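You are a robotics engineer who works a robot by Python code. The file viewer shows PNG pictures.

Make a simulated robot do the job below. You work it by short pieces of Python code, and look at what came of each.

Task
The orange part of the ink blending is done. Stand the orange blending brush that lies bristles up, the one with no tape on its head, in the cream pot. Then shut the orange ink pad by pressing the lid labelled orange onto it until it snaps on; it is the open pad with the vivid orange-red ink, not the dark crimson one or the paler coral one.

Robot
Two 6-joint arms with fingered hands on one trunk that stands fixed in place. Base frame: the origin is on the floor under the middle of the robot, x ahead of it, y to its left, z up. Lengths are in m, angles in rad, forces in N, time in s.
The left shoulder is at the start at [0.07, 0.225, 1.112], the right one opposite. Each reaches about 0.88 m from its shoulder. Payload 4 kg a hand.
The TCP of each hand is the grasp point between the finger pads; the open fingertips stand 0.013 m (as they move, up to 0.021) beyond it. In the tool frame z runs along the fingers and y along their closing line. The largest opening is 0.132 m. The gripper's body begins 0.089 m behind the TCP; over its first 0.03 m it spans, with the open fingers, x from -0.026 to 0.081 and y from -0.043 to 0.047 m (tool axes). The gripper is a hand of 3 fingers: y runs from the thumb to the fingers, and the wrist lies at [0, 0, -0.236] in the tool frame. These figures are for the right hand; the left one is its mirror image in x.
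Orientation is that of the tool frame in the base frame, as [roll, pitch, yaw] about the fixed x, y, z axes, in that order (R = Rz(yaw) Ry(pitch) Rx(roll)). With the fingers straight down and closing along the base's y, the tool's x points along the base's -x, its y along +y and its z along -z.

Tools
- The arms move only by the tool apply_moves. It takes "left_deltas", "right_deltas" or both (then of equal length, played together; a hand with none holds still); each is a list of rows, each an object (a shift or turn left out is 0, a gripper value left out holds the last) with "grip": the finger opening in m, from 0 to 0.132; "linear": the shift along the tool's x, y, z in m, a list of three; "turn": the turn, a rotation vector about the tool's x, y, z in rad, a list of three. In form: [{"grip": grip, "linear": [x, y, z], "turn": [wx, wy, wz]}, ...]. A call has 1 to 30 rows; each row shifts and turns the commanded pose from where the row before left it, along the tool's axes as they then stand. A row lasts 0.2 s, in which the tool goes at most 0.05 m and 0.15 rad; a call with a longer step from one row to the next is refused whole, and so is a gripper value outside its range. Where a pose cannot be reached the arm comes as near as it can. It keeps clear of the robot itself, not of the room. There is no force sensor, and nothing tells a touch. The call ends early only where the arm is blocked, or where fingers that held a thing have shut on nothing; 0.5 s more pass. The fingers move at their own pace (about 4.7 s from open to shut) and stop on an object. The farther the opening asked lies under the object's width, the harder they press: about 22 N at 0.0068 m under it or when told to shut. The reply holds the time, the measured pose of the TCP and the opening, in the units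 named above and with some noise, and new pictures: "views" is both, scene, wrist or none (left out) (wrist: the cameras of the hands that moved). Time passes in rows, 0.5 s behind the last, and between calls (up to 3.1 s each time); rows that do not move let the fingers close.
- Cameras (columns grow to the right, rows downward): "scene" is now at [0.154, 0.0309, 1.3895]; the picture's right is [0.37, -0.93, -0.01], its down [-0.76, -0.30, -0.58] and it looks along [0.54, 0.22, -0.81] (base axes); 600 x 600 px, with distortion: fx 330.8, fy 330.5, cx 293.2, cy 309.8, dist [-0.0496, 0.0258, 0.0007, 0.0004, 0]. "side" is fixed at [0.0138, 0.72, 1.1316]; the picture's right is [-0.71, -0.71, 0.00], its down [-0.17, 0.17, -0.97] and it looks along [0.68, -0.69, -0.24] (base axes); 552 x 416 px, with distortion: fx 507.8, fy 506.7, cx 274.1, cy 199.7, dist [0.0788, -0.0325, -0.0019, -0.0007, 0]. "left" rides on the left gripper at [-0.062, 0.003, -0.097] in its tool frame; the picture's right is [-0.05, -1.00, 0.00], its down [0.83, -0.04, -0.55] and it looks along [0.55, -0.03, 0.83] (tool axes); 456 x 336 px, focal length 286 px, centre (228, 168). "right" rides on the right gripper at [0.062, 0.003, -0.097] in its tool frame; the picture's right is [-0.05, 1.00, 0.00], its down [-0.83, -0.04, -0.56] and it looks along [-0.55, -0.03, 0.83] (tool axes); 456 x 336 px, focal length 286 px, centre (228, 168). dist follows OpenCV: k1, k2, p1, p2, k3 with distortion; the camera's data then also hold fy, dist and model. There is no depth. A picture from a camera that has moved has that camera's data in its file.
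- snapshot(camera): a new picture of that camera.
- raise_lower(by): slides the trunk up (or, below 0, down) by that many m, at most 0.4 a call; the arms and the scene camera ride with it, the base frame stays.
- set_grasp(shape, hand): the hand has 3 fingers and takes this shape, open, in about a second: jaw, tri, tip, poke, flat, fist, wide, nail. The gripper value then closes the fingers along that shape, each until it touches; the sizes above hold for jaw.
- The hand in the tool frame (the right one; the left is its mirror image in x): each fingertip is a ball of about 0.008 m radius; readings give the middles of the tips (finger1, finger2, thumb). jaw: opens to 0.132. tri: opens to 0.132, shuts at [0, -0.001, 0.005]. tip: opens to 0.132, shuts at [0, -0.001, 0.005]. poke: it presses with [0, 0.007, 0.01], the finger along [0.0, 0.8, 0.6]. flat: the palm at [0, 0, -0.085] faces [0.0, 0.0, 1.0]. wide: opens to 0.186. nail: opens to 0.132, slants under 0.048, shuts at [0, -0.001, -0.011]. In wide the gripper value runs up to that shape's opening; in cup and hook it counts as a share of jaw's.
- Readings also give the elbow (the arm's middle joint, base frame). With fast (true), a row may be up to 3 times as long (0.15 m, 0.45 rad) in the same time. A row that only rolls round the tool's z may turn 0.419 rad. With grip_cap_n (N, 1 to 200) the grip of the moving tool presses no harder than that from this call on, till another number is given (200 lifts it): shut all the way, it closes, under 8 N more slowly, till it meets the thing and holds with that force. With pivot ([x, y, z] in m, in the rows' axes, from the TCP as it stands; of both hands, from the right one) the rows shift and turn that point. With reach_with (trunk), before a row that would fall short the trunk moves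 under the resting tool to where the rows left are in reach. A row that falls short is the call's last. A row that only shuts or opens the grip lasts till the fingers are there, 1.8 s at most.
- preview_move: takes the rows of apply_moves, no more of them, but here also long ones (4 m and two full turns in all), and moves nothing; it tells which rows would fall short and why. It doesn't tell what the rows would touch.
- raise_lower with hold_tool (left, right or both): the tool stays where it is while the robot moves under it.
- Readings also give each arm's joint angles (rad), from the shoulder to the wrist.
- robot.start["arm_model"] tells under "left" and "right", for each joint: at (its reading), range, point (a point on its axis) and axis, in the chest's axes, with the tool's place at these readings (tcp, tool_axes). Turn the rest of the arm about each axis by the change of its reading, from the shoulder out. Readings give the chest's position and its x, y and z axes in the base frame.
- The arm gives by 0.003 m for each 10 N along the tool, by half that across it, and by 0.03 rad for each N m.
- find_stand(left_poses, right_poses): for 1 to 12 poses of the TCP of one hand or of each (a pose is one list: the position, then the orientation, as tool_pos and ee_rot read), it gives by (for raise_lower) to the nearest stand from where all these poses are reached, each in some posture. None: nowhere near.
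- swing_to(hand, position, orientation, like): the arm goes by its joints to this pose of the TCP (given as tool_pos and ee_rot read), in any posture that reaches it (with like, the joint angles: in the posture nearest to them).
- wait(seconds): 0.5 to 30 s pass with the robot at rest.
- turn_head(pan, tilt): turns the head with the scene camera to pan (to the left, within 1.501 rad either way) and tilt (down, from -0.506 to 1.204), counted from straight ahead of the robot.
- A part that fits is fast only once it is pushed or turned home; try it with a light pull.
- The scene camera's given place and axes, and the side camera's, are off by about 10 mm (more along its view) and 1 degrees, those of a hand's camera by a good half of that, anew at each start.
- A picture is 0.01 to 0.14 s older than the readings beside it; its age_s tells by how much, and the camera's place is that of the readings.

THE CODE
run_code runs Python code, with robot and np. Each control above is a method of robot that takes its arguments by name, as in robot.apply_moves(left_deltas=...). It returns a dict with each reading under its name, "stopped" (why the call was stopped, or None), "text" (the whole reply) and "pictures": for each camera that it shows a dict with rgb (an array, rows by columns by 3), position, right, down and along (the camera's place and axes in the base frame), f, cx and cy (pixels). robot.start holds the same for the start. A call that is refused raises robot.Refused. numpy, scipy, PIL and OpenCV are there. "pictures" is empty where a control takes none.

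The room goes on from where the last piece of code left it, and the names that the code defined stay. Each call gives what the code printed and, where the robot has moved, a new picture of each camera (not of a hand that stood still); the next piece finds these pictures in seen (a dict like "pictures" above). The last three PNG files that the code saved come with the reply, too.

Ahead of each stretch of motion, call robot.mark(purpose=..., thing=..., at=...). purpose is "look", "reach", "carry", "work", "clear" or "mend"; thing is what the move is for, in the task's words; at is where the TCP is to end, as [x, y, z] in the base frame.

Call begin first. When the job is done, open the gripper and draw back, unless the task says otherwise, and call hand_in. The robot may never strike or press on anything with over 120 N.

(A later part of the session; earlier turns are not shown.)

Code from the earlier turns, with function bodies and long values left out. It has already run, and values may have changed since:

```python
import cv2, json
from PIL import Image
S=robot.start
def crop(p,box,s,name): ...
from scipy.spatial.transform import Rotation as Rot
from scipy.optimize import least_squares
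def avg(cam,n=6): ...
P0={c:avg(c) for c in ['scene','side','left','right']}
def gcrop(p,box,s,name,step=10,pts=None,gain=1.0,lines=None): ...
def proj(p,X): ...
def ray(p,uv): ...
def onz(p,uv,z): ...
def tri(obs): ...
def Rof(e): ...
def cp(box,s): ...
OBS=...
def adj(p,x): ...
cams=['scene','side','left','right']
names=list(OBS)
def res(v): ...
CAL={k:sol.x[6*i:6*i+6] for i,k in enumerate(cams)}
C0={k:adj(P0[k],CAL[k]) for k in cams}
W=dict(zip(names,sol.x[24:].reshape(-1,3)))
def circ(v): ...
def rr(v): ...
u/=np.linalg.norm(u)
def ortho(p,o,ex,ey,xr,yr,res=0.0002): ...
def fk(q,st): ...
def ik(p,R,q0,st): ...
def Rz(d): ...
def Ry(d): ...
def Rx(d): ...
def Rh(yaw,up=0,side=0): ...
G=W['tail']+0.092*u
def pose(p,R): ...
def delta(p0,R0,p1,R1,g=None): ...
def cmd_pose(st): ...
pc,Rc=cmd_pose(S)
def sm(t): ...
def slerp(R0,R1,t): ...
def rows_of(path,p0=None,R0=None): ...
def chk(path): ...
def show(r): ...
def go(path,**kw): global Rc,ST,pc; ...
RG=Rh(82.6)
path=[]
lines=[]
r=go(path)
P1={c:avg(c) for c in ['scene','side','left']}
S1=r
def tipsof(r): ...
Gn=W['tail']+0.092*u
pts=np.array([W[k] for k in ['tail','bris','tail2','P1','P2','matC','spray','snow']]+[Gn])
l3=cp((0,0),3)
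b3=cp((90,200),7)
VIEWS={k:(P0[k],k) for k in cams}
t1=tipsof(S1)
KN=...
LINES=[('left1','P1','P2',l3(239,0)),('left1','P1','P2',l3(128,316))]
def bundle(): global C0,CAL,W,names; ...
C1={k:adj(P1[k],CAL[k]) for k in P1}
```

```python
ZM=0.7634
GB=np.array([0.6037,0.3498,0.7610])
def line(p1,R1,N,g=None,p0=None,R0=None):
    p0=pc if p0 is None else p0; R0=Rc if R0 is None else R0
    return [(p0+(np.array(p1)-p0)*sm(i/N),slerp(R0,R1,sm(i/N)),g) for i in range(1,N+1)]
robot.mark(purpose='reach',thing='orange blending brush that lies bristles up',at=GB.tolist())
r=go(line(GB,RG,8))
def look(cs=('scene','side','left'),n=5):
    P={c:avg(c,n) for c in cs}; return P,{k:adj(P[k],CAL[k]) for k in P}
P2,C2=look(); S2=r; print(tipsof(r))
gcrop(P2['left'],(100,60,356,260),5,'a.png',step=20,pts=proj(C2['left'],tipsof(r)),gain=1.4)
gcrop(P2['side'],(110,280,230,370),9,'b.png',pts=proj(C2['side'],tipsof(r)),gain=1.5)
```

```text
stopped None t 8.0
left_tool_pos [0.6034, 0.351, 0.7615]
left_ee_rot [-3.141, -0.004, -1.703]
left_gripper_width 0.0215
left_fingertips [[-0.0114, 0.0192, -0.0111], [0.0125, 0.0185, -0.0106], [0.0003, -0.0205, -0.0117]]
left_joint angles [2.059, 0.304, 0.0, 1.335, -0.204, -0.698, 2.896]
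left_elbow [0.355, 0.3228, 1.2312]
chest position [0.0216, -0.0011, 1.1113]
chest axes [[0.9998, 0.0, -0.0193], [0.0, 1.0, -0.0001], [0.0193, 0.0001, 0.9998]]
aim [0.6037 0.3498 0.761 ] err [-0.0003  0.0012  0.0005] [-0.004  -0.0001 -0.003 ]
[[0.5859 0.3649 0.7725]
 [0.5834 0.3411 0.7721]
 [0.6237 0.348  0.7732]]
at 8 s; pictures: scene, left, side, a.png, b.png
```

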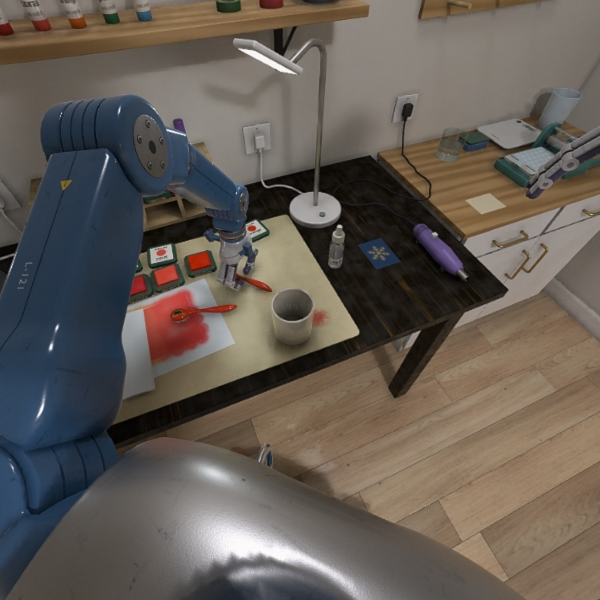

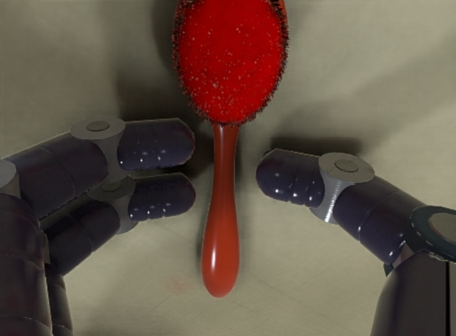

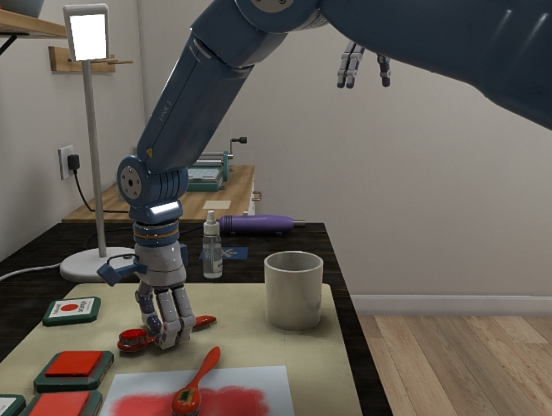

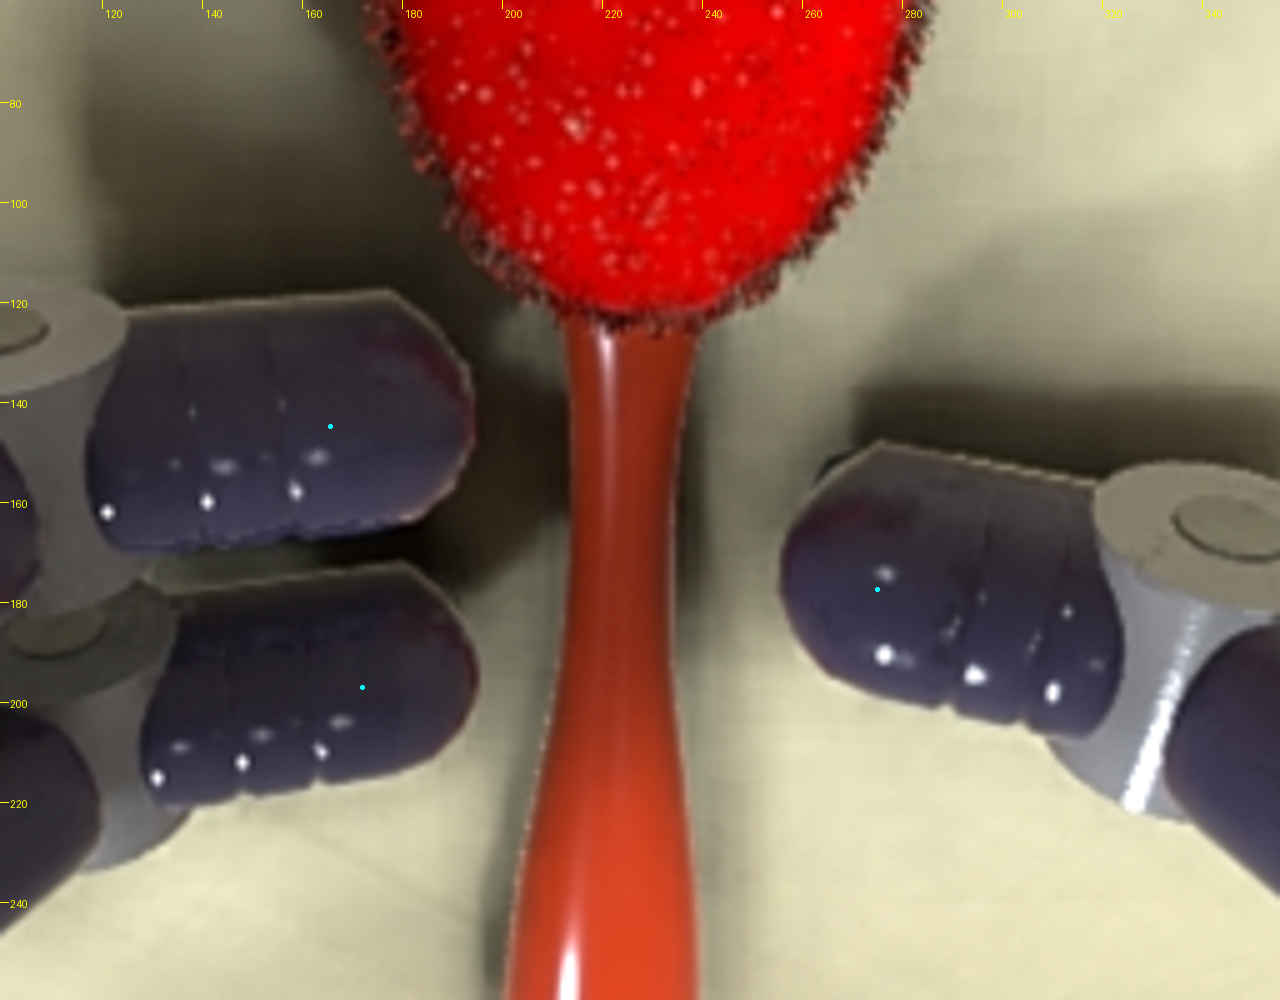

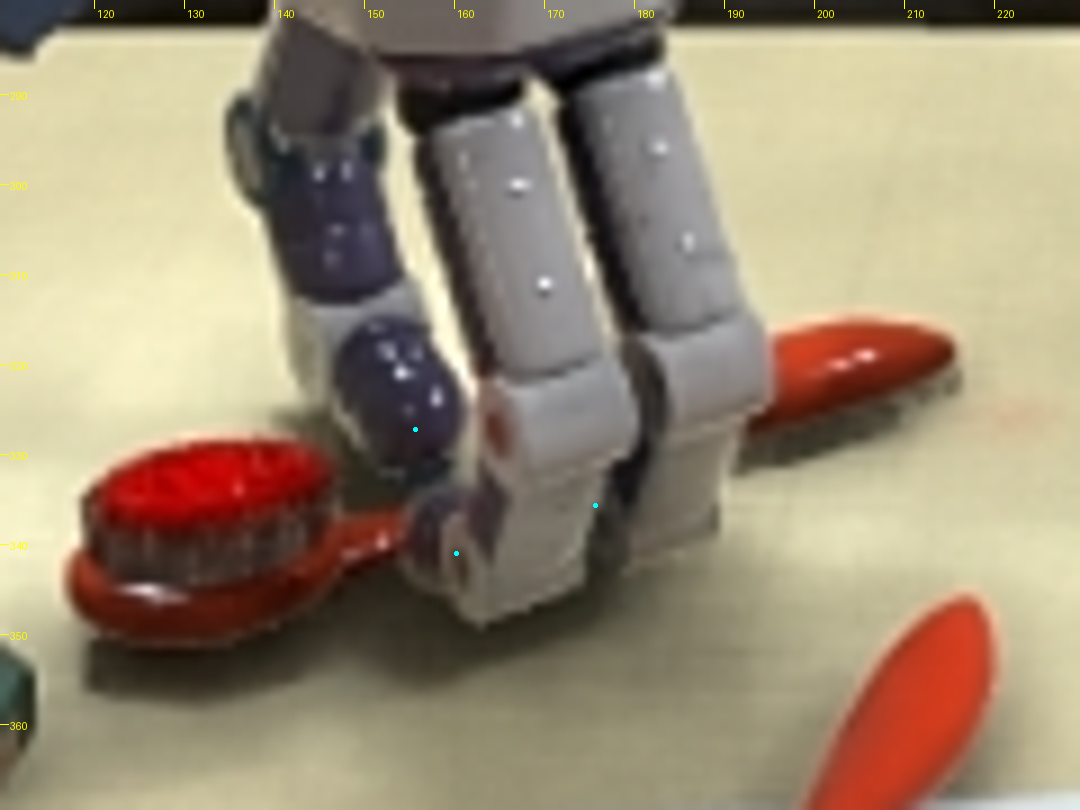

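```python
for P,s in ((P0,S),(P1,S1),(P2,S2)):
    R=Rof(s['left_ee_rot']); p=P['left']
    print(R.T@(p['position']-s['left_tool_pos']),R.T@p['right'],R.T@p['along'], proj(adj(p,CAL['left']),tipsof(s)).ravel())
print(seen['left']['position'],P2['left']['position'])
for i in range(3):
    q=robot.snapshot(camera='left'); print(q['text'],q['pictures']['left']['position'],q['pictures']['left']['along'])
print(proj(C2['left'],W['tail']))
print(tri([(C2['left'],(219.3,297.2)),(C1['left'],OBS['tail']['left1']),(C0['left'],OBS['tail']['left'])]))
gcrop(P2['left'],(0,0,456,336),3,'a.png',step=20,gain=1.6,pts=proj(C2['left'],W['tail']))
# mat texture match between hand views at trial heights
def hp(a):
    g=a.mean(2); return cv2.GaussianBlur(g,(0,0),1.5)/cv2.GaussianBlur(g,(0,0),10)-1
o=np.array([0.60,0.33,ZM]); n=np.array([u[1],-u[0],0])
ims=[np.clip(128+2500*hp(ortho(C['left'],o,n,-u,(-0.09,0.11),(-0.09,0.13),0.0004)+1),0,255) for C in (C0,C1,C2)]
Image.fromarray(np.hstack(ims).astype(np.uint8)).save('b.png')
```

```text
[-0.0619  0.0041 -0.0981] [-0.052  -0.9986 -0.0008] [ 0.555  -0.0294  0.8314] [ 32.4907 117.6276  51.9305 169.2828 403.5798 159.8534]
[-0.0606  0.0041 -0.0982] [-0.0516 -0.9987 -0.    ] [ 0.5536 -0.0285  0.8324] [169.8605 140.9326 176.0467 194.159  280.0398 173.9141]
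[-0.0622  0.0026 -0.0984] [-0.0536 -0.9985 -0.0002] [ 0.5532 -0.0298  0.8324] [165.5244 144.7391 172.0638 197.0756 274.9406 177.3452]
[0.609  0.4134 0.8596] [0.609  0.4134 0.8596]
taken [0.609  0.4134 0.8596] [-0.0433 -0.5557 -0.8302]
taken [0.609  0.4134 0.8596] [-0.0433 -0.5557 -0.8302]
taken [0.609  0.4134 0.8596] [-0.0433 -0.5557 -0.8302]
[[218.6331 298.012 ]]
[0.5936 0.261  0.7665]
at 8 s; pictures: a.png, b.png
```

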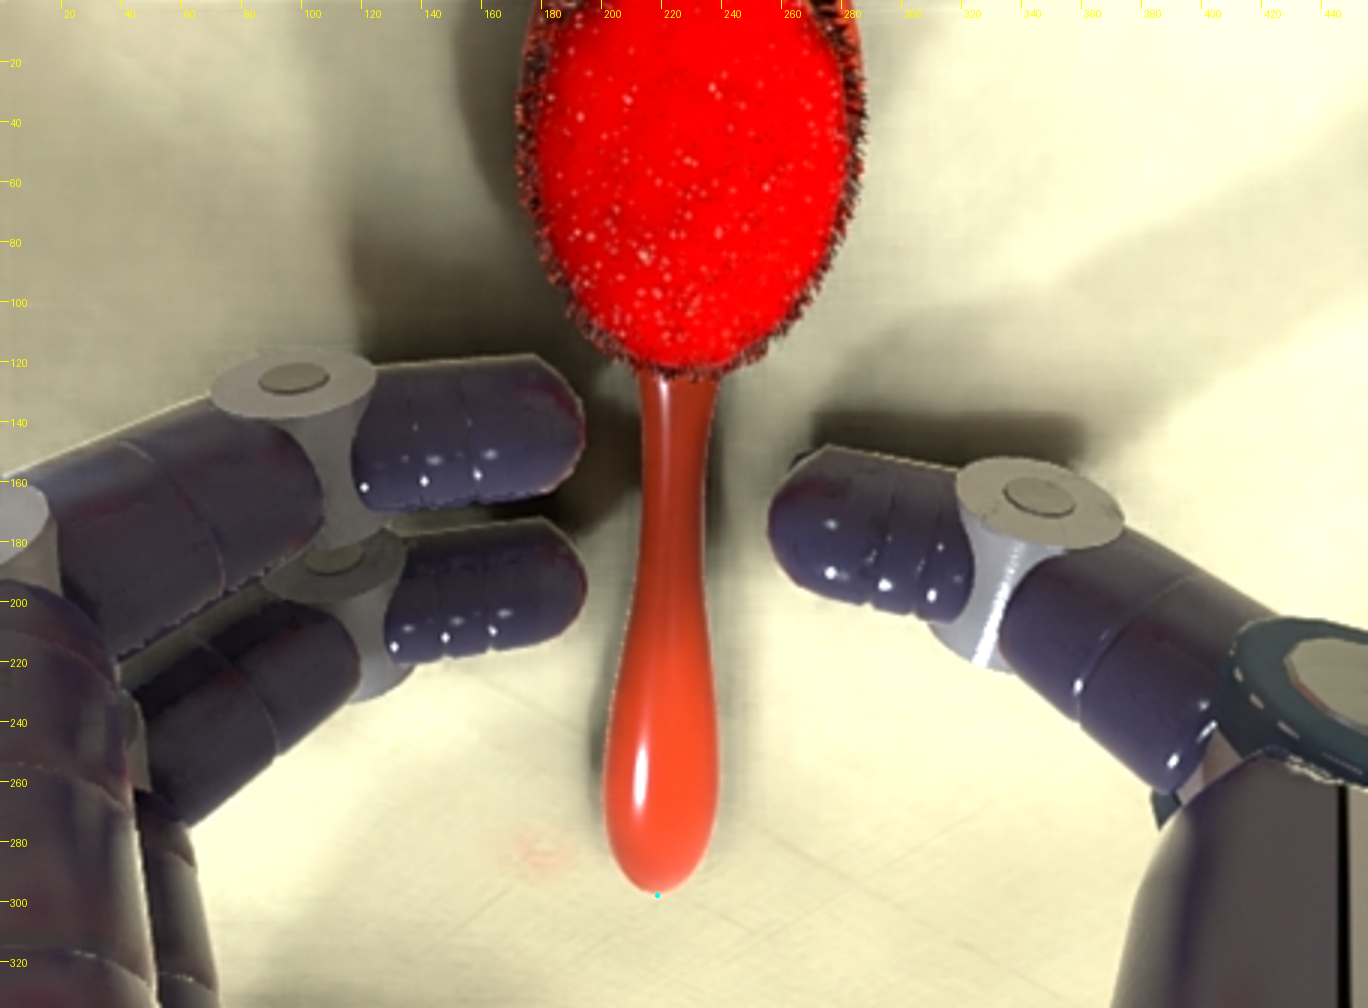

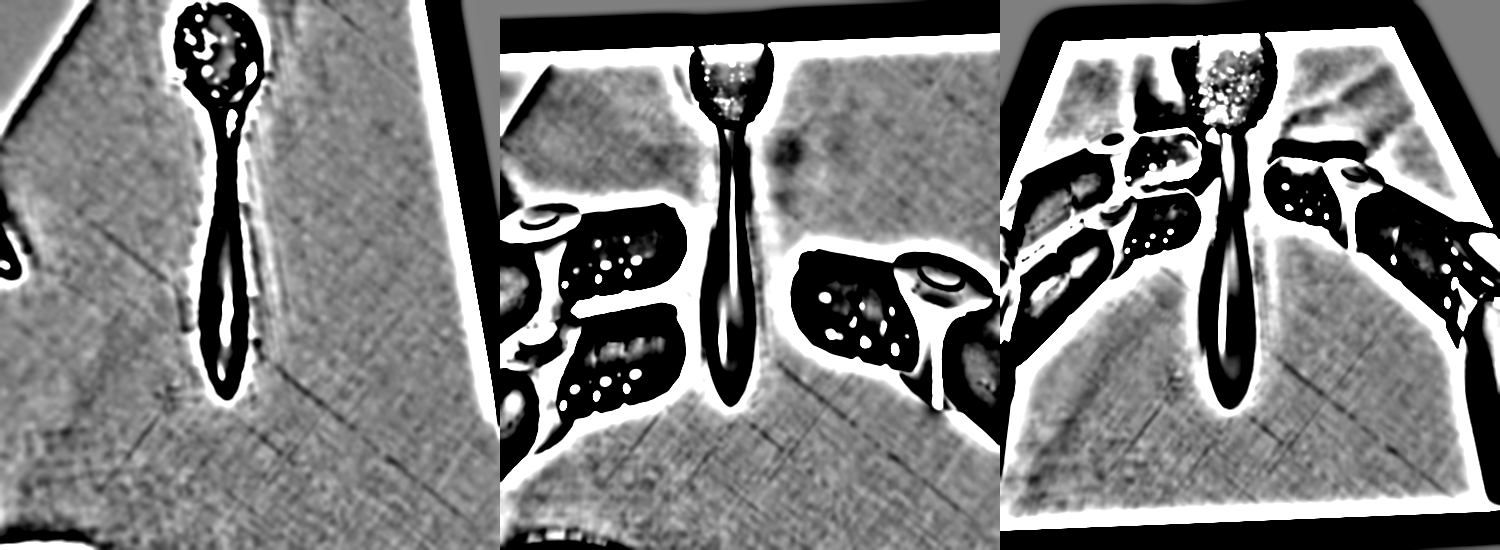

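```python
GB2=GB+[0.0,0,-0.0018]
r=go([(GB2,RG),(GB2,RG),(GB2,RG,0.0),(GB2,RG,0.0)],grip_cap_n=6)
P3,C3=look(('side','left')); S3=r; print(tipsof(r),P3['left']['position'])
gcrop(P3['left'],(100,60,356,260),5,'a.png',step=20,gain=1.4)
gcrop(P3['side'],(110,280,230,370),9,'b.png',gain=1.5)
```

```text
stopped None t 10.0
left_tool_pos [0.6052, 0.3515, 0.7601]
left_ee_rot [-3.14, -0.004, -1.703]
left_gripper_width 0.0045
left_fingertips [[-0.0122, 0.0089, -0.0113], [0.0115, 0.0088, -0.0113], [-0.0007, -0.0118, -0.0122]]
left_joint angles [2.054, 0.302, 0.0, 1.333, -0.204, -0.695, 2.896]
left_elbow [0.3599, 0.3209, 1.2274]
chest position [0.0214, -0.0013, 1.1113]
chest axes [[0.9998, 0.0, -0.0191], [0.0, 1.0, 0.0001], [0.0191, -0.0001, 0.9998]]
aim [0.6037 0.3498 0.7592] err [0.0015 0.0017 0.0009] [-0.0042 -0.0011 -0.003 ]
[[0.598  0.3648 0.7713]
 [0.5949 0.3413 0.7714]
 [0.617  0.3507 0.7723]] [0.6079 0.4121 0.8583]
at 10 s; pictures: scene, left, side, a.png, b.png
```

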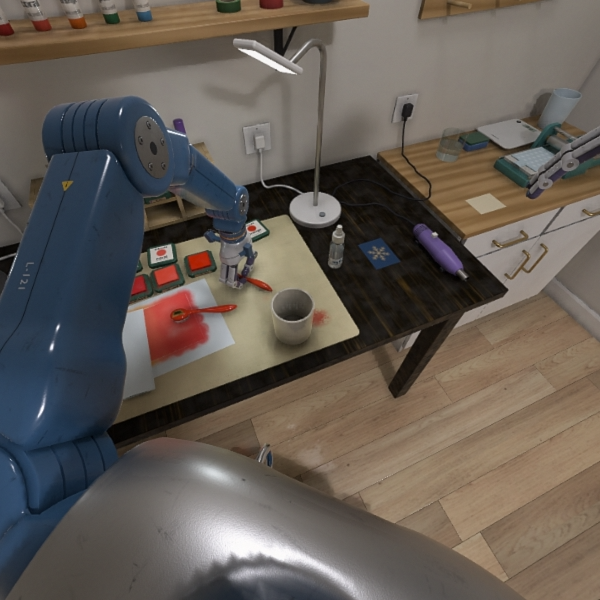

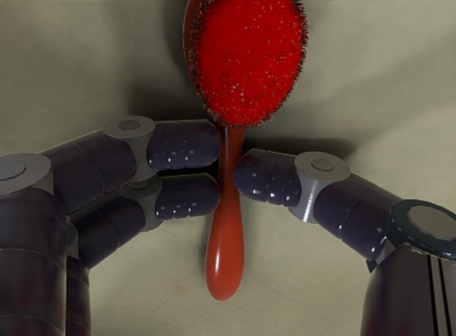

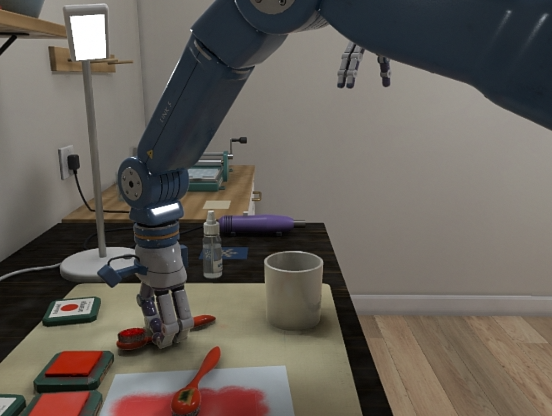

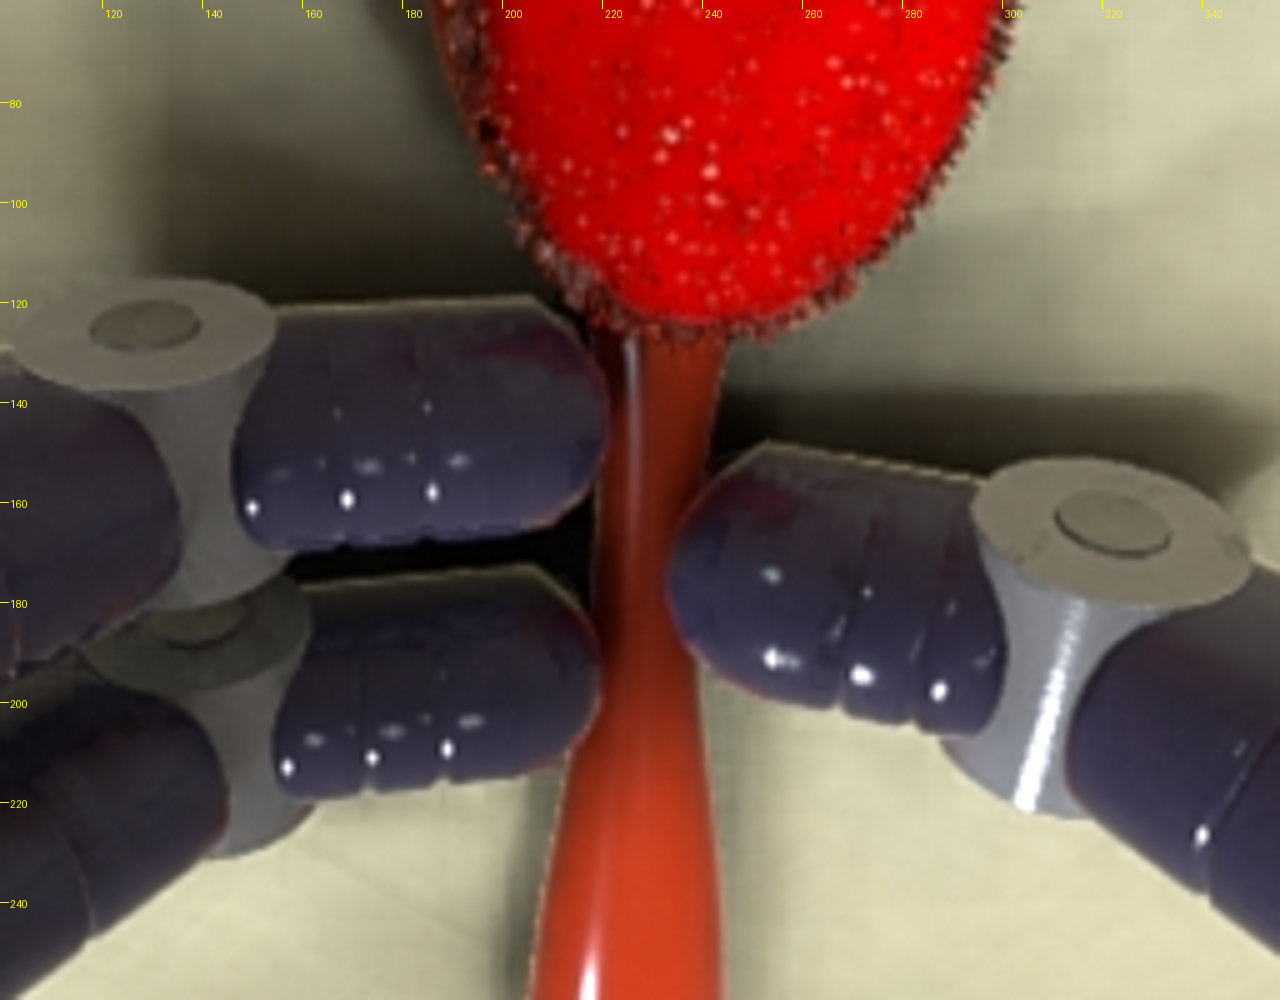

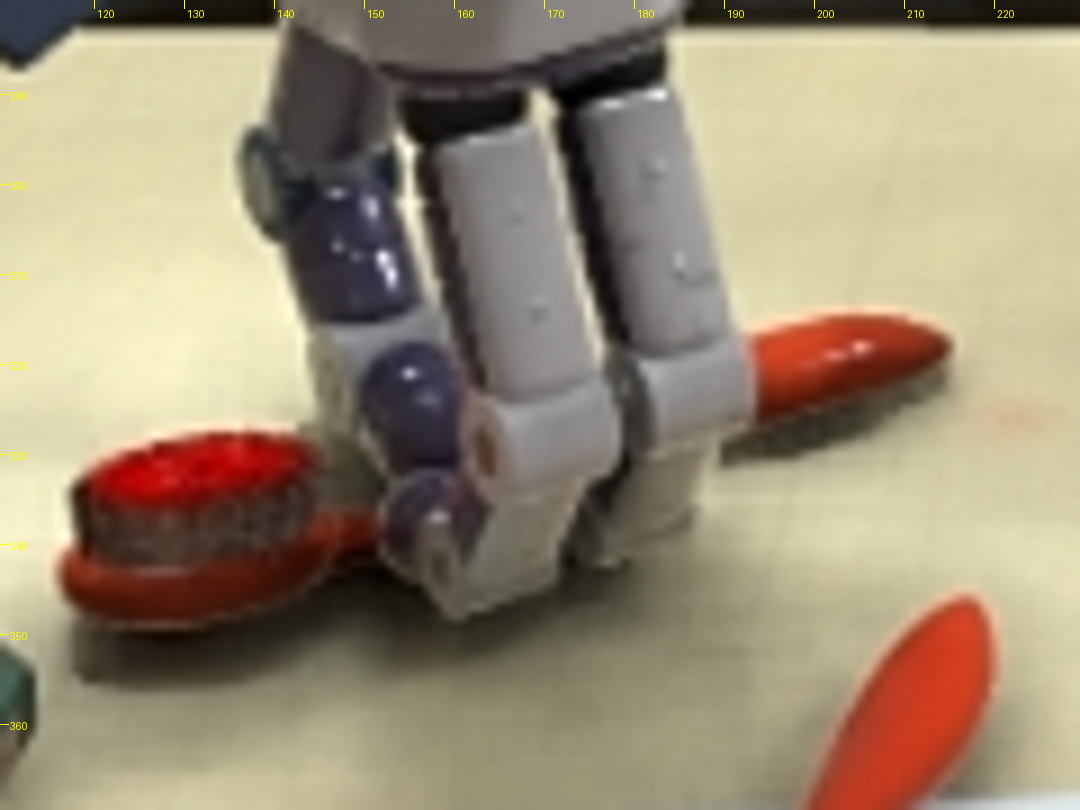

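```python
def toolcam():
    p=dict(P3['left']); p['position']=np.array([-0.0614,0.0036,-0.0982]); r_=np.array([-0.0524,-0.9986,-0.0003]); a_=np.array([0.554,-0.029,0.832]); a_/=np.linalg.norm(a_); r_-=a_*(r_@a_); r_/=np.linalg.norm(r_)
    p['right'],p['along'],p['down']=r_,a_,np.cross(a_,r_); return adj(p,CAL['left'])
TC=toolcam()
def onx(p,uv,x):
    d=ray(p,uv); return p['position']+d*(x-p['position'][0])/d[0]
print('f1 distal',onx(TC,(128,124),-0.023),'f1 mid',onx(TC,(10,171),-0.024),'th distal',onx(TC,(322,164),-0.011),'th mid',onx(TC,(427,226),-0.013))
print('open: f1 distal',onx(TC,(97,126),-0.023),'th distal',onx(TC,(346,165),-0.011),'th mid',onx(TC,(446,225),-0.013))
print('tail',onx(TC,(223,301),0.0905),'neck',onz(TC,(229,170),-0.007))
# pot floor height from the scene picture
gcrop(P1['scene'],(262,280,332,355),14,'a.png',gain=1.8,step=5,lines=[proj(C1['scene'],circ([0.5125,0.1717,z,rad])) for z,rad in [(0.859,0.0445),(0.859,0.040),(0.769,0.039)]])
s=least_squares(rr,[0.5126,0.1713,0.859,0.043],diff_step=1e-3); print('pot',s.x); POT=s.x
gcrop(P1['side'],(250,240,340,340),10,'b.png',gain=1.5,step=5,lines=[proj(C1['side'],circ([POT[0],POT[1],z,rad])) for z,rad in [(POT[2],POT[3]),(POT[2],0.0405),(ZM,0.042)]])
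```

```text
f1 distal [-0.023   0.0283 -0.0215] f1 mid [-0.024   0.0452 -0.0481] th distal [-0.011  -0.0318 -0.0203] th mid [-0.013  -0.0486 -0.0491]
open: f1 distal [-0.023   0.0365 -0.0235] th distal [-0.011  -0.0397 -0.0204] th mid [-0.013  -0.0536 -0.0486]
tail [ 0.0905 -0.0032 -0.007 ] neck [ 0.0018 -0.0024 -0.007 ]
pot [0.5122 0.1719 0.859  0.0449]
at 10 s; pictures: a.png, b.png
```

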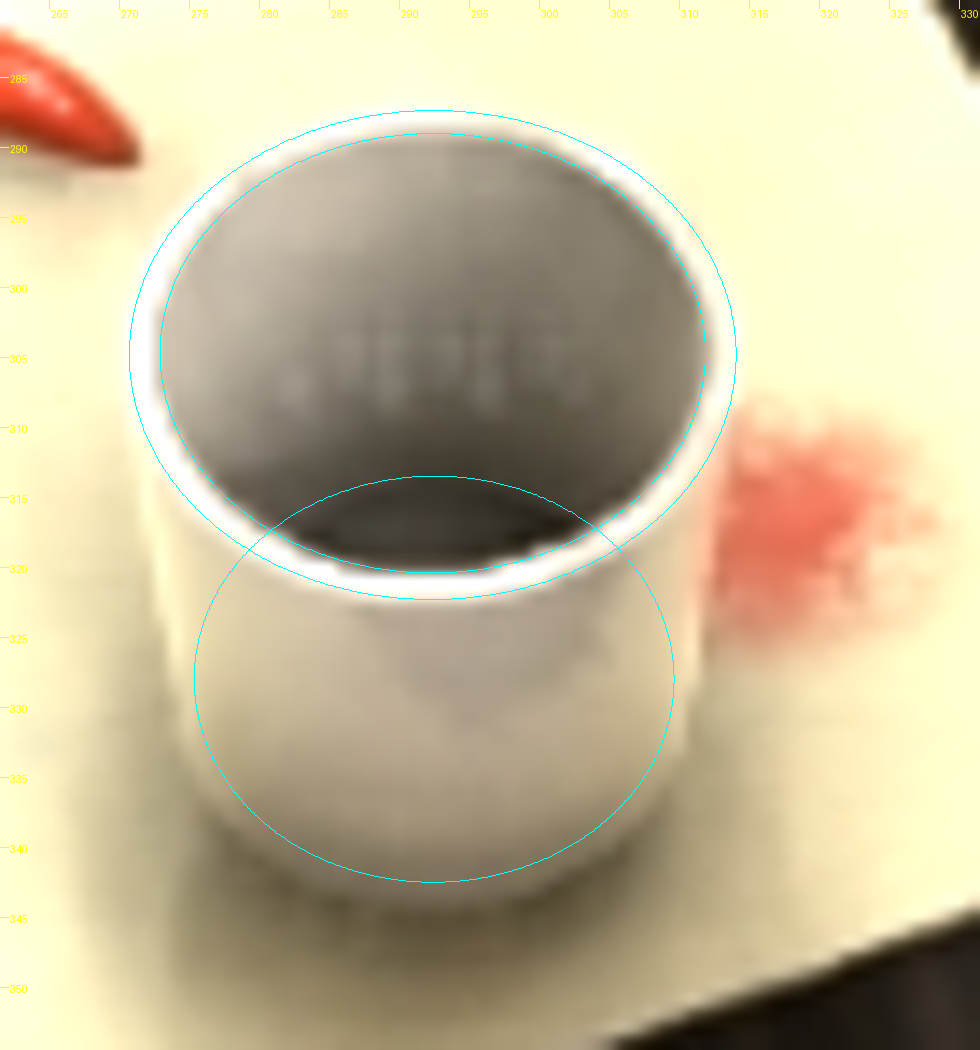

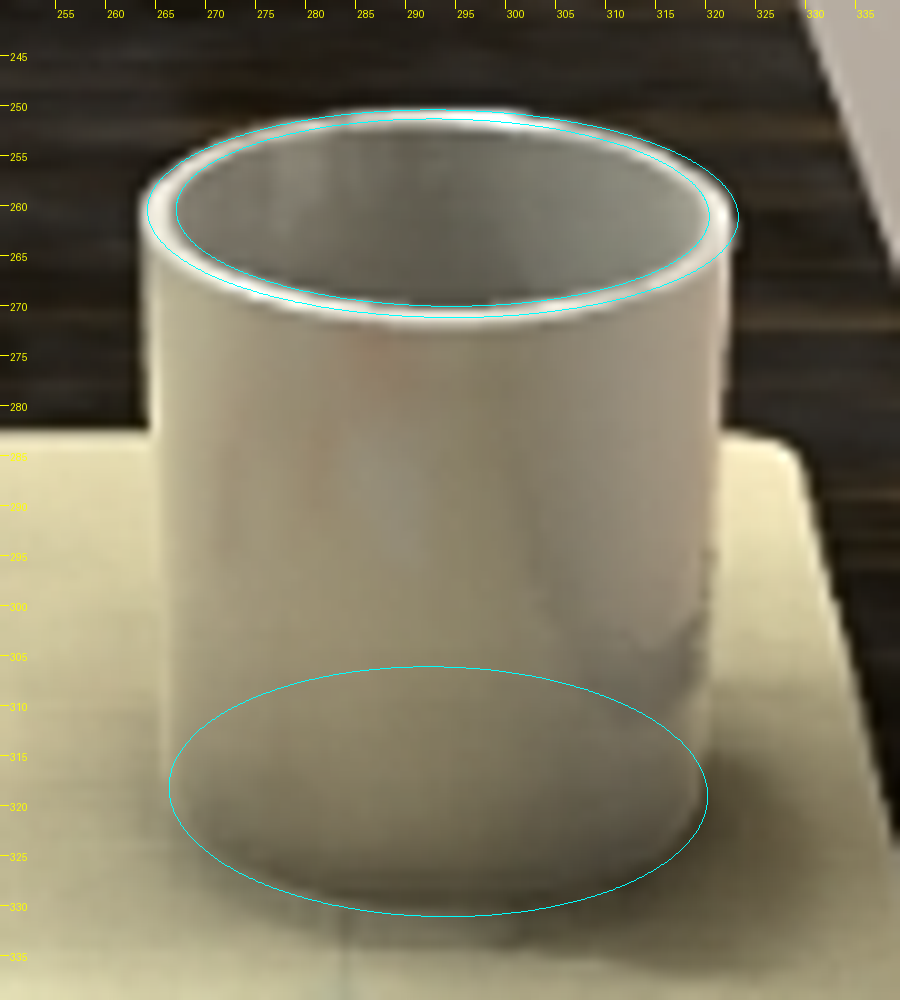

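```python
PC=np.array([0.5125,0.1721]); ZR=0.859; ZF=0.769; RI=0.0402; RO=0.045
def fingerpts(w):
    d=(w-0.0045)/2; P=[]
    for x,sg,y0 in ((-0.012,1,0.009),(0.012,1,0.009),(0,-1,0.012)):
        ch=[np.array([x,sg*(y0+d),-0.0113]),np.array([x,sg*(y0+0.0195+0.9*d),-0.022]),np.array([x,sg*(y0+0.0365+0.55*d),-0.049]),np.array([x,sg*0.028,-0.09])]
        for i,rad in enumerate((0.009,0.0105,0.0115)):
            for t in np.linspace(0,1,7): P.append(np.r_[ch[i]+(ch[i+1]-ch[i])*t,rad])
        for j,rad,hw in ((1,0.0085,0.0112),(2,0.0105,0.0125)):
            for an in np.linspace(0,6.28,12): P.append(np.r_[ch[j]+[hw,rad*np.cos(an),rad*np.sin(an)],0.0005])
    for y in np.linspace(-0.04,0.04,9): P.append([0.028,y,-0.089,0.001])
    return np.array(P)
sS=np.array([0.003,0.01,0.02,0.035,0.05,0.065,0.08,0.09,0.105]); wS=np.array([0.003,0.006,0.0085,0.0095,0.0085,0.006,0.0045,0.004,0.005])
BR=np.c_[0.0905-sS,np.full(9,-0.0026),-0.007-(wS-0.004)*0.6,wS]
def potd(P,p,R):
    X=p+P[:,:3]@R.T; rr_=np.linalg.norm(X[:,:2]-PC,axis=1)
    dr=np.maximum(np.maximum(RI-rr_,rr_-RO),0); dz=np.maximum(X[:,2]-ZR,0)
    return np.hypot(dr,dz)-P[:,3],X,rr_
FP=np.vstack([fingerpts(w) for w in (0.0045,0.012,0.02,0.028,0.036)])
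for up in (85,75,70,65,60,55):
  for sd in (0,8,15):
    R=Rh(-25,up,sd); best=None
    for dx in np.arange(-0.01,0.036,0.003):
      for dy in np.arange(-0.024,0.0241,0.003):
        o=np.r_[PC,0]+Rz(-25)@[dx,dy,0]; zb=None
        for z in np.arange(0.90,0.84,-0.001):
            p=o+[0,0,z]; d,X,rr_=potd(BR,p,R)
            if potd(FP,p,R)[0].min()<0.004 or d.min()<0.005 or rr_.max()>RI: break
            zb=z; tl=X[0]
        if zb and (best is None or zb<best[0]): best=(zb,dx,dy,tl[2]-0.003-ZF,*(Rz(25)@(tl-np.r_[PC,0]))[:2])
    print(up,sd,np.array(best) if best else None)
```

```text
85 0 [ 0.884   0.002   0.024   0.0254 -0.012   0.0214]
85 8 [ 0.877   0.026  -0.024   0.0189  0.012  -0.0145]
85 15 [ 0.877  -0.007  -0.024   0.0207 -0.021  -0.0041]
75 0 [ 0.877   0.023  -0.021   0.0221 -0.0058 -0.0236]
75 8 [ 0.873   0.008  -0.024   0.0186 -0.0208 -0.015 ]
75 15 [ 0.875   0.005  -0.024   0.0223 -0.0238 -0.0051]
70 0 [ 0.874   0.017  -0.018   0.022  -0.0189 -0.0206]
70 8 [ 0.871   0.02   -0.024   0.0194 -0.0159 -0.0154]
70 15 [ 0.874   0.017  -0.024   0.024  -0.0189 -0.0058]
65 0 [ 0.87    0.023  -0.018   0.0214 -0.0198 -0.0206]
65 8 [ 0.87    0.023  -0.024   0.0218 -0.0198 -0.0159]
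65 15 [ 0.873   0.02   -0.024   0.0263 -0.0228 -0.0067]
60 0 [ 0.867   0.029  -0.018   0.0224 -0.0203 -0.0206]
60 8 [ 0.869   0.026  -0.024   0.0248 -0.0233 -0.0165]
60 15 [ 0.872   0.02   -0.024   0.0292 -0.0293 -0.0077]
55 0 [ 0.868   0.032  -0.015   0.028  -0.0234 -0.0176]
55 8 [ 0.869   0.029  -0.018   0.0293 -0.0264 -0.0111]
55 15 [ 0.872   0.026  -0.021   0.0336 -0.0294 -0.0059]
at 10 s; pictures: none, as the robot has not moved
```

```python
def sag(st):
    Rs=np.array(st['chest axes']).T; Rs=Ry(np.degrees(0.0192))
    return {'chest axes':(Rs@Rs).T,'chest position':Rs@np.array([0.0216,-0.001,st['chest position'][2]])}
SG=sag(S3)
for s in (S,S1,S3):
    p,R,_=fk(np.array(s['left_joint angles']),SG); print(p-s['left_tool_pos'],Rot.from_matrix(R@Rof(s['left_ee_rot']).T).as_rotvec())
YP=-22; RP=Rh(YP,78,6); o=np.r_[PC,0]+Rz(YP)@[0.016,-0.011,0]
for z in np.arange(0.885,0.872,-0.002):
    p=o+[0,0,z]; d,X,_=potd(BR,p,RP); print(round(z,3),potd(FP,p,RP)[0].min(),d.min(),X[0]-np.r_[PC,ZF])
ABV=o+[0,0,0.975]
LIFT=GB2+[0,0,0.04]
qa,e=ik(LIFT,RG,S3['left_joint angles'],SG); qb,e2=ik(ABV,RP,[2.3,0.3,0,2.3,-0.6,1.1,1.3],SG); qc,e3=ik(o+[0,0,0.879],RP,qb,SG); print(qa,e,qb,e2,qc,e3)
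N=28; carry=[]
for i in range(1,N+1):
    t=sm(i/N); q=qa+(qb-qa)*t; p,R,_=fk(q,SG)
    tl=p+R@[0.0905,-0.003,-0.007]; print(i,p,tl,round(potd(BR,p,R)[0].min(),3),round(q[5],2))
```

```text
[-0.0007  0.0004 -0.001 ] [-0.0006 -0.0001 -0.0004]
[-0.0009 -0.0014 -0.    ] [ 0.0003 -0.0009 -0.0008]
[-0.0013 -0.0015 -0.0003] [0.0006 0.001  0.0006]
0.885 0.011126656574861553 0.020815861256373754 [-0.0096 -0.0013  0.0319]
0.883 0.009212363132270815 0.020815861256373754 [-0.0096 -0.0013  0.0299]
0.881 0.007340972651171243 0.020815861256373754 [-0.0096 -0.0013  0.0279]
0.879 0.0055524132889069495 0.020815861256373754 [-0.0096 -0.0013  0.0259]
0.877 0.0037388437628610998 0.020815861256373754 [-0.0096 -0.0013  0.0239]
0.875 0.001738843762861098 0.020815861256373754 [-0.0096 -0.0013  0.0219]
0.873 -0.0002611562371389038 0.020815861256373754 [-0.0096 -0.0013  0.0199]
[ 2.1503  0.3089  0.      1.3749 -0.2396 -0.7494  2.9254] 2.422570322977382e-09 [ 2.4465  0.3135  0.      2.5133 -0.5503  1.347   1.2107] 0.019456400778315713 [ 2.0832  0.132   0.      2.418  -0.4534  1.6551  1.2486] 2.0472578189956114e-08
1 [0.6041 0.3495 0.7988] [0.5946 0.2594 0.8057] 0.074 -0.74
2 [0.6051 0.3486 0.7976] [0.5935 0.2587 0.8043] 0.073 -0.72
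3 [0.6068 0.347  0.7959] [0.5917 0.2577 0.802 ] 0.071 -0.68
4 [0.6089 0.3447 0.7938] [0.5893 0.2562 0.7991] 0.068 -0.63
5 [0.6115 0.3416 0.7916] [0.5862 0.2544 0.7957] 0.065 -0.57
6 [0.6142 0.3375 0.7897] [0.5827 0.2523 0.7919] 0.061 -0.5
7 [0.617  0.3323 0.7883] [0.5787 0.25   0.7879] 0.057 -0.42
8 [0.6197 0.3259 0.7877] [0.5744 0.2473 0.7839] 0.052 -0.33
9 [0.6221 0.3183 0.7882] [0.5699 0.2444 0.7803] 0.047 -0.24
10 [0.6239 0.3094 0.7901] [0.5654 0.2412 0.7771] 0.042 -0.14
11 [0.625  0.2994 0.7935] [0.5611 0.2376 0.7747] 0.037 -0.03
12 [0.6251 0.2882 0.7985] [0.5571 0.2336 0.7734] 0.031 0.08
13 [0.6242 0.2762 0.8054] [0.5534 0.2291 0.7733] 0.025 0.19
14 [0.6221 0.2635 0.8139] [0.5501 0.2243 0.7747] 0.019 0.3
15 [0.6187 0.2504 0.8242] [0.5472 0.219  0.7778] 0.013 0.41
16 [0.614  0.2374 0.836 ] [0.5445 0.2135 0.7826] 0.007 0.52
17 [0.6082 0.2247 0.8491] [0.5421 0.2077 0.7892] 0.001 0.63
18 [0.6013 0.2127 0.8632] [0.5398 0.2019 0.7973] -0.006 0.74
19 [0.5936 0.2016 0.8779] [0.5374 0.1963 0.8068] -0.008 0.84
20 [0.5854 0.1916 0.8929] [0.535  0.1911 0.8173] -0.01 0.93
21 [0.5769 0.183  0.9076] [0.5324 0.1864 0.8285] -0.004 1.02
22 [0.5684 0.1757 0.9216] [0.5298 0.1824 0.8397] 0.007 1.1
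23 [0.5605 0.1698 0.9346] [0.5272 0.1791 0.8506] 0.015 1.17
24 [0.5533 0.1652 0.946 ] [0.5247 0.1765 0.8605] 0.022 1.23
25 [0.5472 0.1618 0.9554] [0.5225 0.1746 0.869 ] 0.028 1.28
26 [0.5425 0.1594 0.9626] [0.5207 0.1733 0.8755] 0.033 1.32
27 [0.5395 0.1581 0.967 ] [0.5196 0.1726 0.8796] 0.037 1.34
28 [0.5385 0.1576 0.9686] [0.5192 0.1723 0.8811] 0.038 1.35
at 10 s; pictures: none, as the robot has not moved
```

```python
YP=-43; RP=Rh(YP,76,7); o=np.r_[PC,0]+Rz(YP)@[0.018,-0.016,0]
for z in np.arange(0.881,0.872,-0.001):
    p=o+[0,0,z]; d,X,_=potd(BR,p,RP); print(round(z,3),round(potd(FP,p,RP)[0].min(),4),round(d.min(),4),X[0]-np.r_[PC,ZF])
OP=o.copy(); ABV=o+[0,0,0.972]
qb,e2=ik(ABV,RP,[2.3,0.6,0,2.3,-0.9,1.1,1.3],SG); qc,e3=ik(o+[0,0,0.877],RP,qb,SG); print(qb,e2,qc,e3)
def wrist_path(ps,ts,qa,qb,st):
    out=[]; x=qa[[0,1,3]]
    for p,t in zip(ps,ts):
        q=qa+(qb-qa)*t
        def f(x):
            q[[0,1,3]]=x; return fk(q,st)[0]-p
        x=least_squares(f,x).x; f(x); out.append((np.array(p),Rot.from_matrix(fk(q,st)[1]).as_matrix(),q.copy()))
    return out
def bez(Pt,t):
    Pt=[np.array(x,float) for x in Pt]
    while len(Pt)>1: Pt=[a_+(b_-a_)*t for a_,b_ in zip(Pt[:-1],Pt[1:])]
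    return Pt[0]
N=28; ts=[0.35*(i/N)+0.65*sm(i/N) for i in range(1,N+1)]
ps=[bez([LIFT,LIFT+[0,0,0.12],ABV+[0.04,0.08,0.015],ABV],t) for t in ts]
wp=wrist_path(ps,ts,qa,qb,SG)
for p,R,q in wp: print(p,p+R@[0.0905,-0.003,-0.007],round(potd(BR,p,R)[0].min(),3),q)
lift=[(GB2+[0,0,z],RG) for z in (0.004,0.011,0.018,0.025,0.033,0.04)]
carry=[(p,R) for p,R,q in wp[:-1]]+[(ABV,RP)]
chk([lift[-1]]+carry+[(o+[0,0,0.877],RP)])
rw=rows_of(carry,LIFT,RG); print(max(np.linalg.norm(r['linear']) for r in rw),max(np.linalg.norm(r['turn']) for r in rw))
```

```text
0.881 0.0103 0.0172 [-0.0126  0.0002  0.029 ]
0.88 0.0093 0.0172 [-0.0126  0.0002  0.028 ]
0.879 0.0084 0.0172 [-0.0126  0.0002  0.027 ]
0.878 0.0074 0.0172 [-0.0126  0.0002  0.026 ]
0.877 0.0064 0.0172 [-0.0126  0.0002  0.025 ]
0.876 0.0054 0.0172 [-0.0126  0.0002  0.024 ]
0.875 0.0045 0.0172 [-0.0126  0.0002  0.023 ]
0.874 0.0035 0.0172 [-0.0126  0.0002  0.022 ]
0.873 0.0026 0.0169 [-0.0126  0.0002  0.021 ]
0.872 0.0017 0.0167 [-0.0126  0.0002  0.02  ]
[ 2.6083  0.8796  0.      2.4466 -1.0258  0.692   1.0344] 1.2645218069895573e-10 [ 2.1825  0.6025  0.      2.3012 -1.0809  1.1207  1.093 ] 3.687446901358668e-12
[0.6037 0.3497 0.8045] [0.5917 0.26   0.8114] 0.073 [ 2.174   0.316   0.      1.402  -0.2513 -0.7278  2.8971]
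[0.6035 0.3494 0.8114] [0.5872 0.2603 0.818 ] 0.07 [ 2.2046  0.3256  0.      1.4371 -0.2667 -0.6997  2.8602]
[0.6032 0.3486 0.8196] [0.5817 0.2606 0.8258] 0.067 [ 2.2413  0.3378  0.      1.4792 -0.2854 -0.6653  2.8152]
[0.6027 0.3472 0.829 ] [0.5751 0.2608 0.8343] 0.063 [ 2.2833  0.353   0.      1.5274 -0.3072 -0.6254  2.7627]
[0.6018 0.345  0.8392] [0.5678 0.2609 0.8433] 0.06 [ 2.3296  0.3718  0.      1.5807 -0.3318 -0.5803  2.7036]
[0.6005 0.342  0.8501] [0.5597 0.2609 0.8524] 0.056 [ 2.3795  0.3951  0.      1.638  -0.3589 -0.5306  2.6384]
[0.5988 0.3379 0.8615] [0.5512 0.2605 0.8615] 0.052 [ 2.4321  0.4245  0.      1.6984 -0.3882 -0.4769  2.5679]
[0.5967 0.3326 0.873 ] [0.5426 0.2598 0.8703] 0.049 [ 2.4864  0.4622  0.      1.7608 -0.4195 -0.4195  2.4926]
[0.5941 0.3263 0.8846] [0.5342 0.2583 0.8787] 0.048 [ 2.5417  0.5122  0.      1.8244 -0.4525 -0.359   2.4133]
[0.591  0.3188 0.896 ] [0.5264 0.2556 0.8866] 0.047 [ 2.5973  0.5808  0.      1.888  -0.4869 -0.296   2.3307]
[0.5874 0.3102 0.907 ] [0.5198 0.2509 0.8942] 0.048 [ 2.6526  0.6796  0.      1.9508 -0.5223 -0.231   2.2453]
[0.5834 0.3006 0.9175] [0.515  0.2428 0.9024] 0.049 [ 2.7078  0.8329  0.      2.0119 -0.5587 -0.1644  2.158 ]
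[0.579  0.2901 0.9272] [0.5137 0.2282 0.9151] 0.055 [ 2.7665  1.1129  0.      2.0705 -0.5955 -0.0968  2.0693]
[0.5742 0.279  0.9362] [0.5156 0.2097 0.9337] 0.069 [ 2.8147  1.4961  0.      2.121  -0.6327 -0.0287  1.9799]
[0.5692 0.2672 0.9443] [0.5144 0.1948 0.9437] 0.077 [ 2.8264  1.7091  0.      2.1695 -0.6699  0.0394  1.8905]
[0.564  0.2552 0.9514] [0.5193 0.1781 0.9687] 0.093 [ 2.8364  2.1279  0.      2.223  -0.7067  0.1071  1.8018]
[0.5587 0.243  0.9575] [0.5044 0.174  0.9344] 0.076 [ 2.7926  1.6824  0.      2.2662 -0.7431  0.1736  1.7145]
[0.5533 0.2309 0.9625] [0.4979 0.1718 0.9214] 0.066 [ 2.7697  1.5323  0.      2.3035 -0.7786  0.2387  1.6291]
[0.5481 0.219  0.9666] [0.4937 0.1711 0.9118] 0.056 [ 2.7496  1.4179  0.      2.3357 -0.8129  0.3017  1.5465]
[0.5429 0.2076 0.9697] [0.4913 0.1713 0.9044] 0.049 [ 2.7307  1.3197  0.      2.363  -0.8459  0.3621  1.4672]
[0.538  0.1969 0.9718] [0.4902 0.1721 0.8987] 0.043 [ 2.7124  1.2326  0.      2.3856 -0.8772  0.4195  1.3919]
[0.5334 0.1869 0.9732] [0.4903 0.173  0.8945] 0.04 [ 2.6945  1.1553  0.      2.4037 -0.9065  0.4733  1.3214]
[0.5291 0.1777 0.9739] [0.4912 0.1737 0.8915] 0.038 [ 2.6772  1.0872  0.      2.4179 -0.9336  0.523   1.2562]
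[0.5252 0.1696 0.9741] [0.4926 0.1741 0.8894] 0.037 [ 2.6605  1.0282  0.      2.4285 -0.9582  0.568   1.197 ]
[0.5218 0.1625 0.9738] [0.4943 0.1742 0.888 ] 0.036 [ 2.6447  0.9781  0.      2.4361 -0.98    0.608   1.1446]
[0.5189 0.1565 0.9733] [0.496  0.174  0.8871] 0.037 [ 2.6304  0.9367  0.      2.4413 -0.9987  0.6423  1.0996]
[0.5165 0.1517 0.9726] [0.4976 0.1736 0.8865] 0.037 [ 2.6181  0.9039  0.      2.4446 -1.0141  0.6705  1.0626]
[0.5148 0.1481 0.972 ] [0.4989 0.1732 0.8862] 0.038 [ 2.6083  0.8796  0.      2.4466 -1.0258  0.692   1.0344]
n 30 max step 0.09499999999999997 0.523859564054008
every row is in reach
left fingertips at the last pose, as now bent (base frame): [[0.513, 0.159, 0.893], [0.511, 0.165, 0.87], [0.497, 0.147, 0.879]]
0.015101452912943904 0.523859564054008
at 10 s; pictures: scene, side
```

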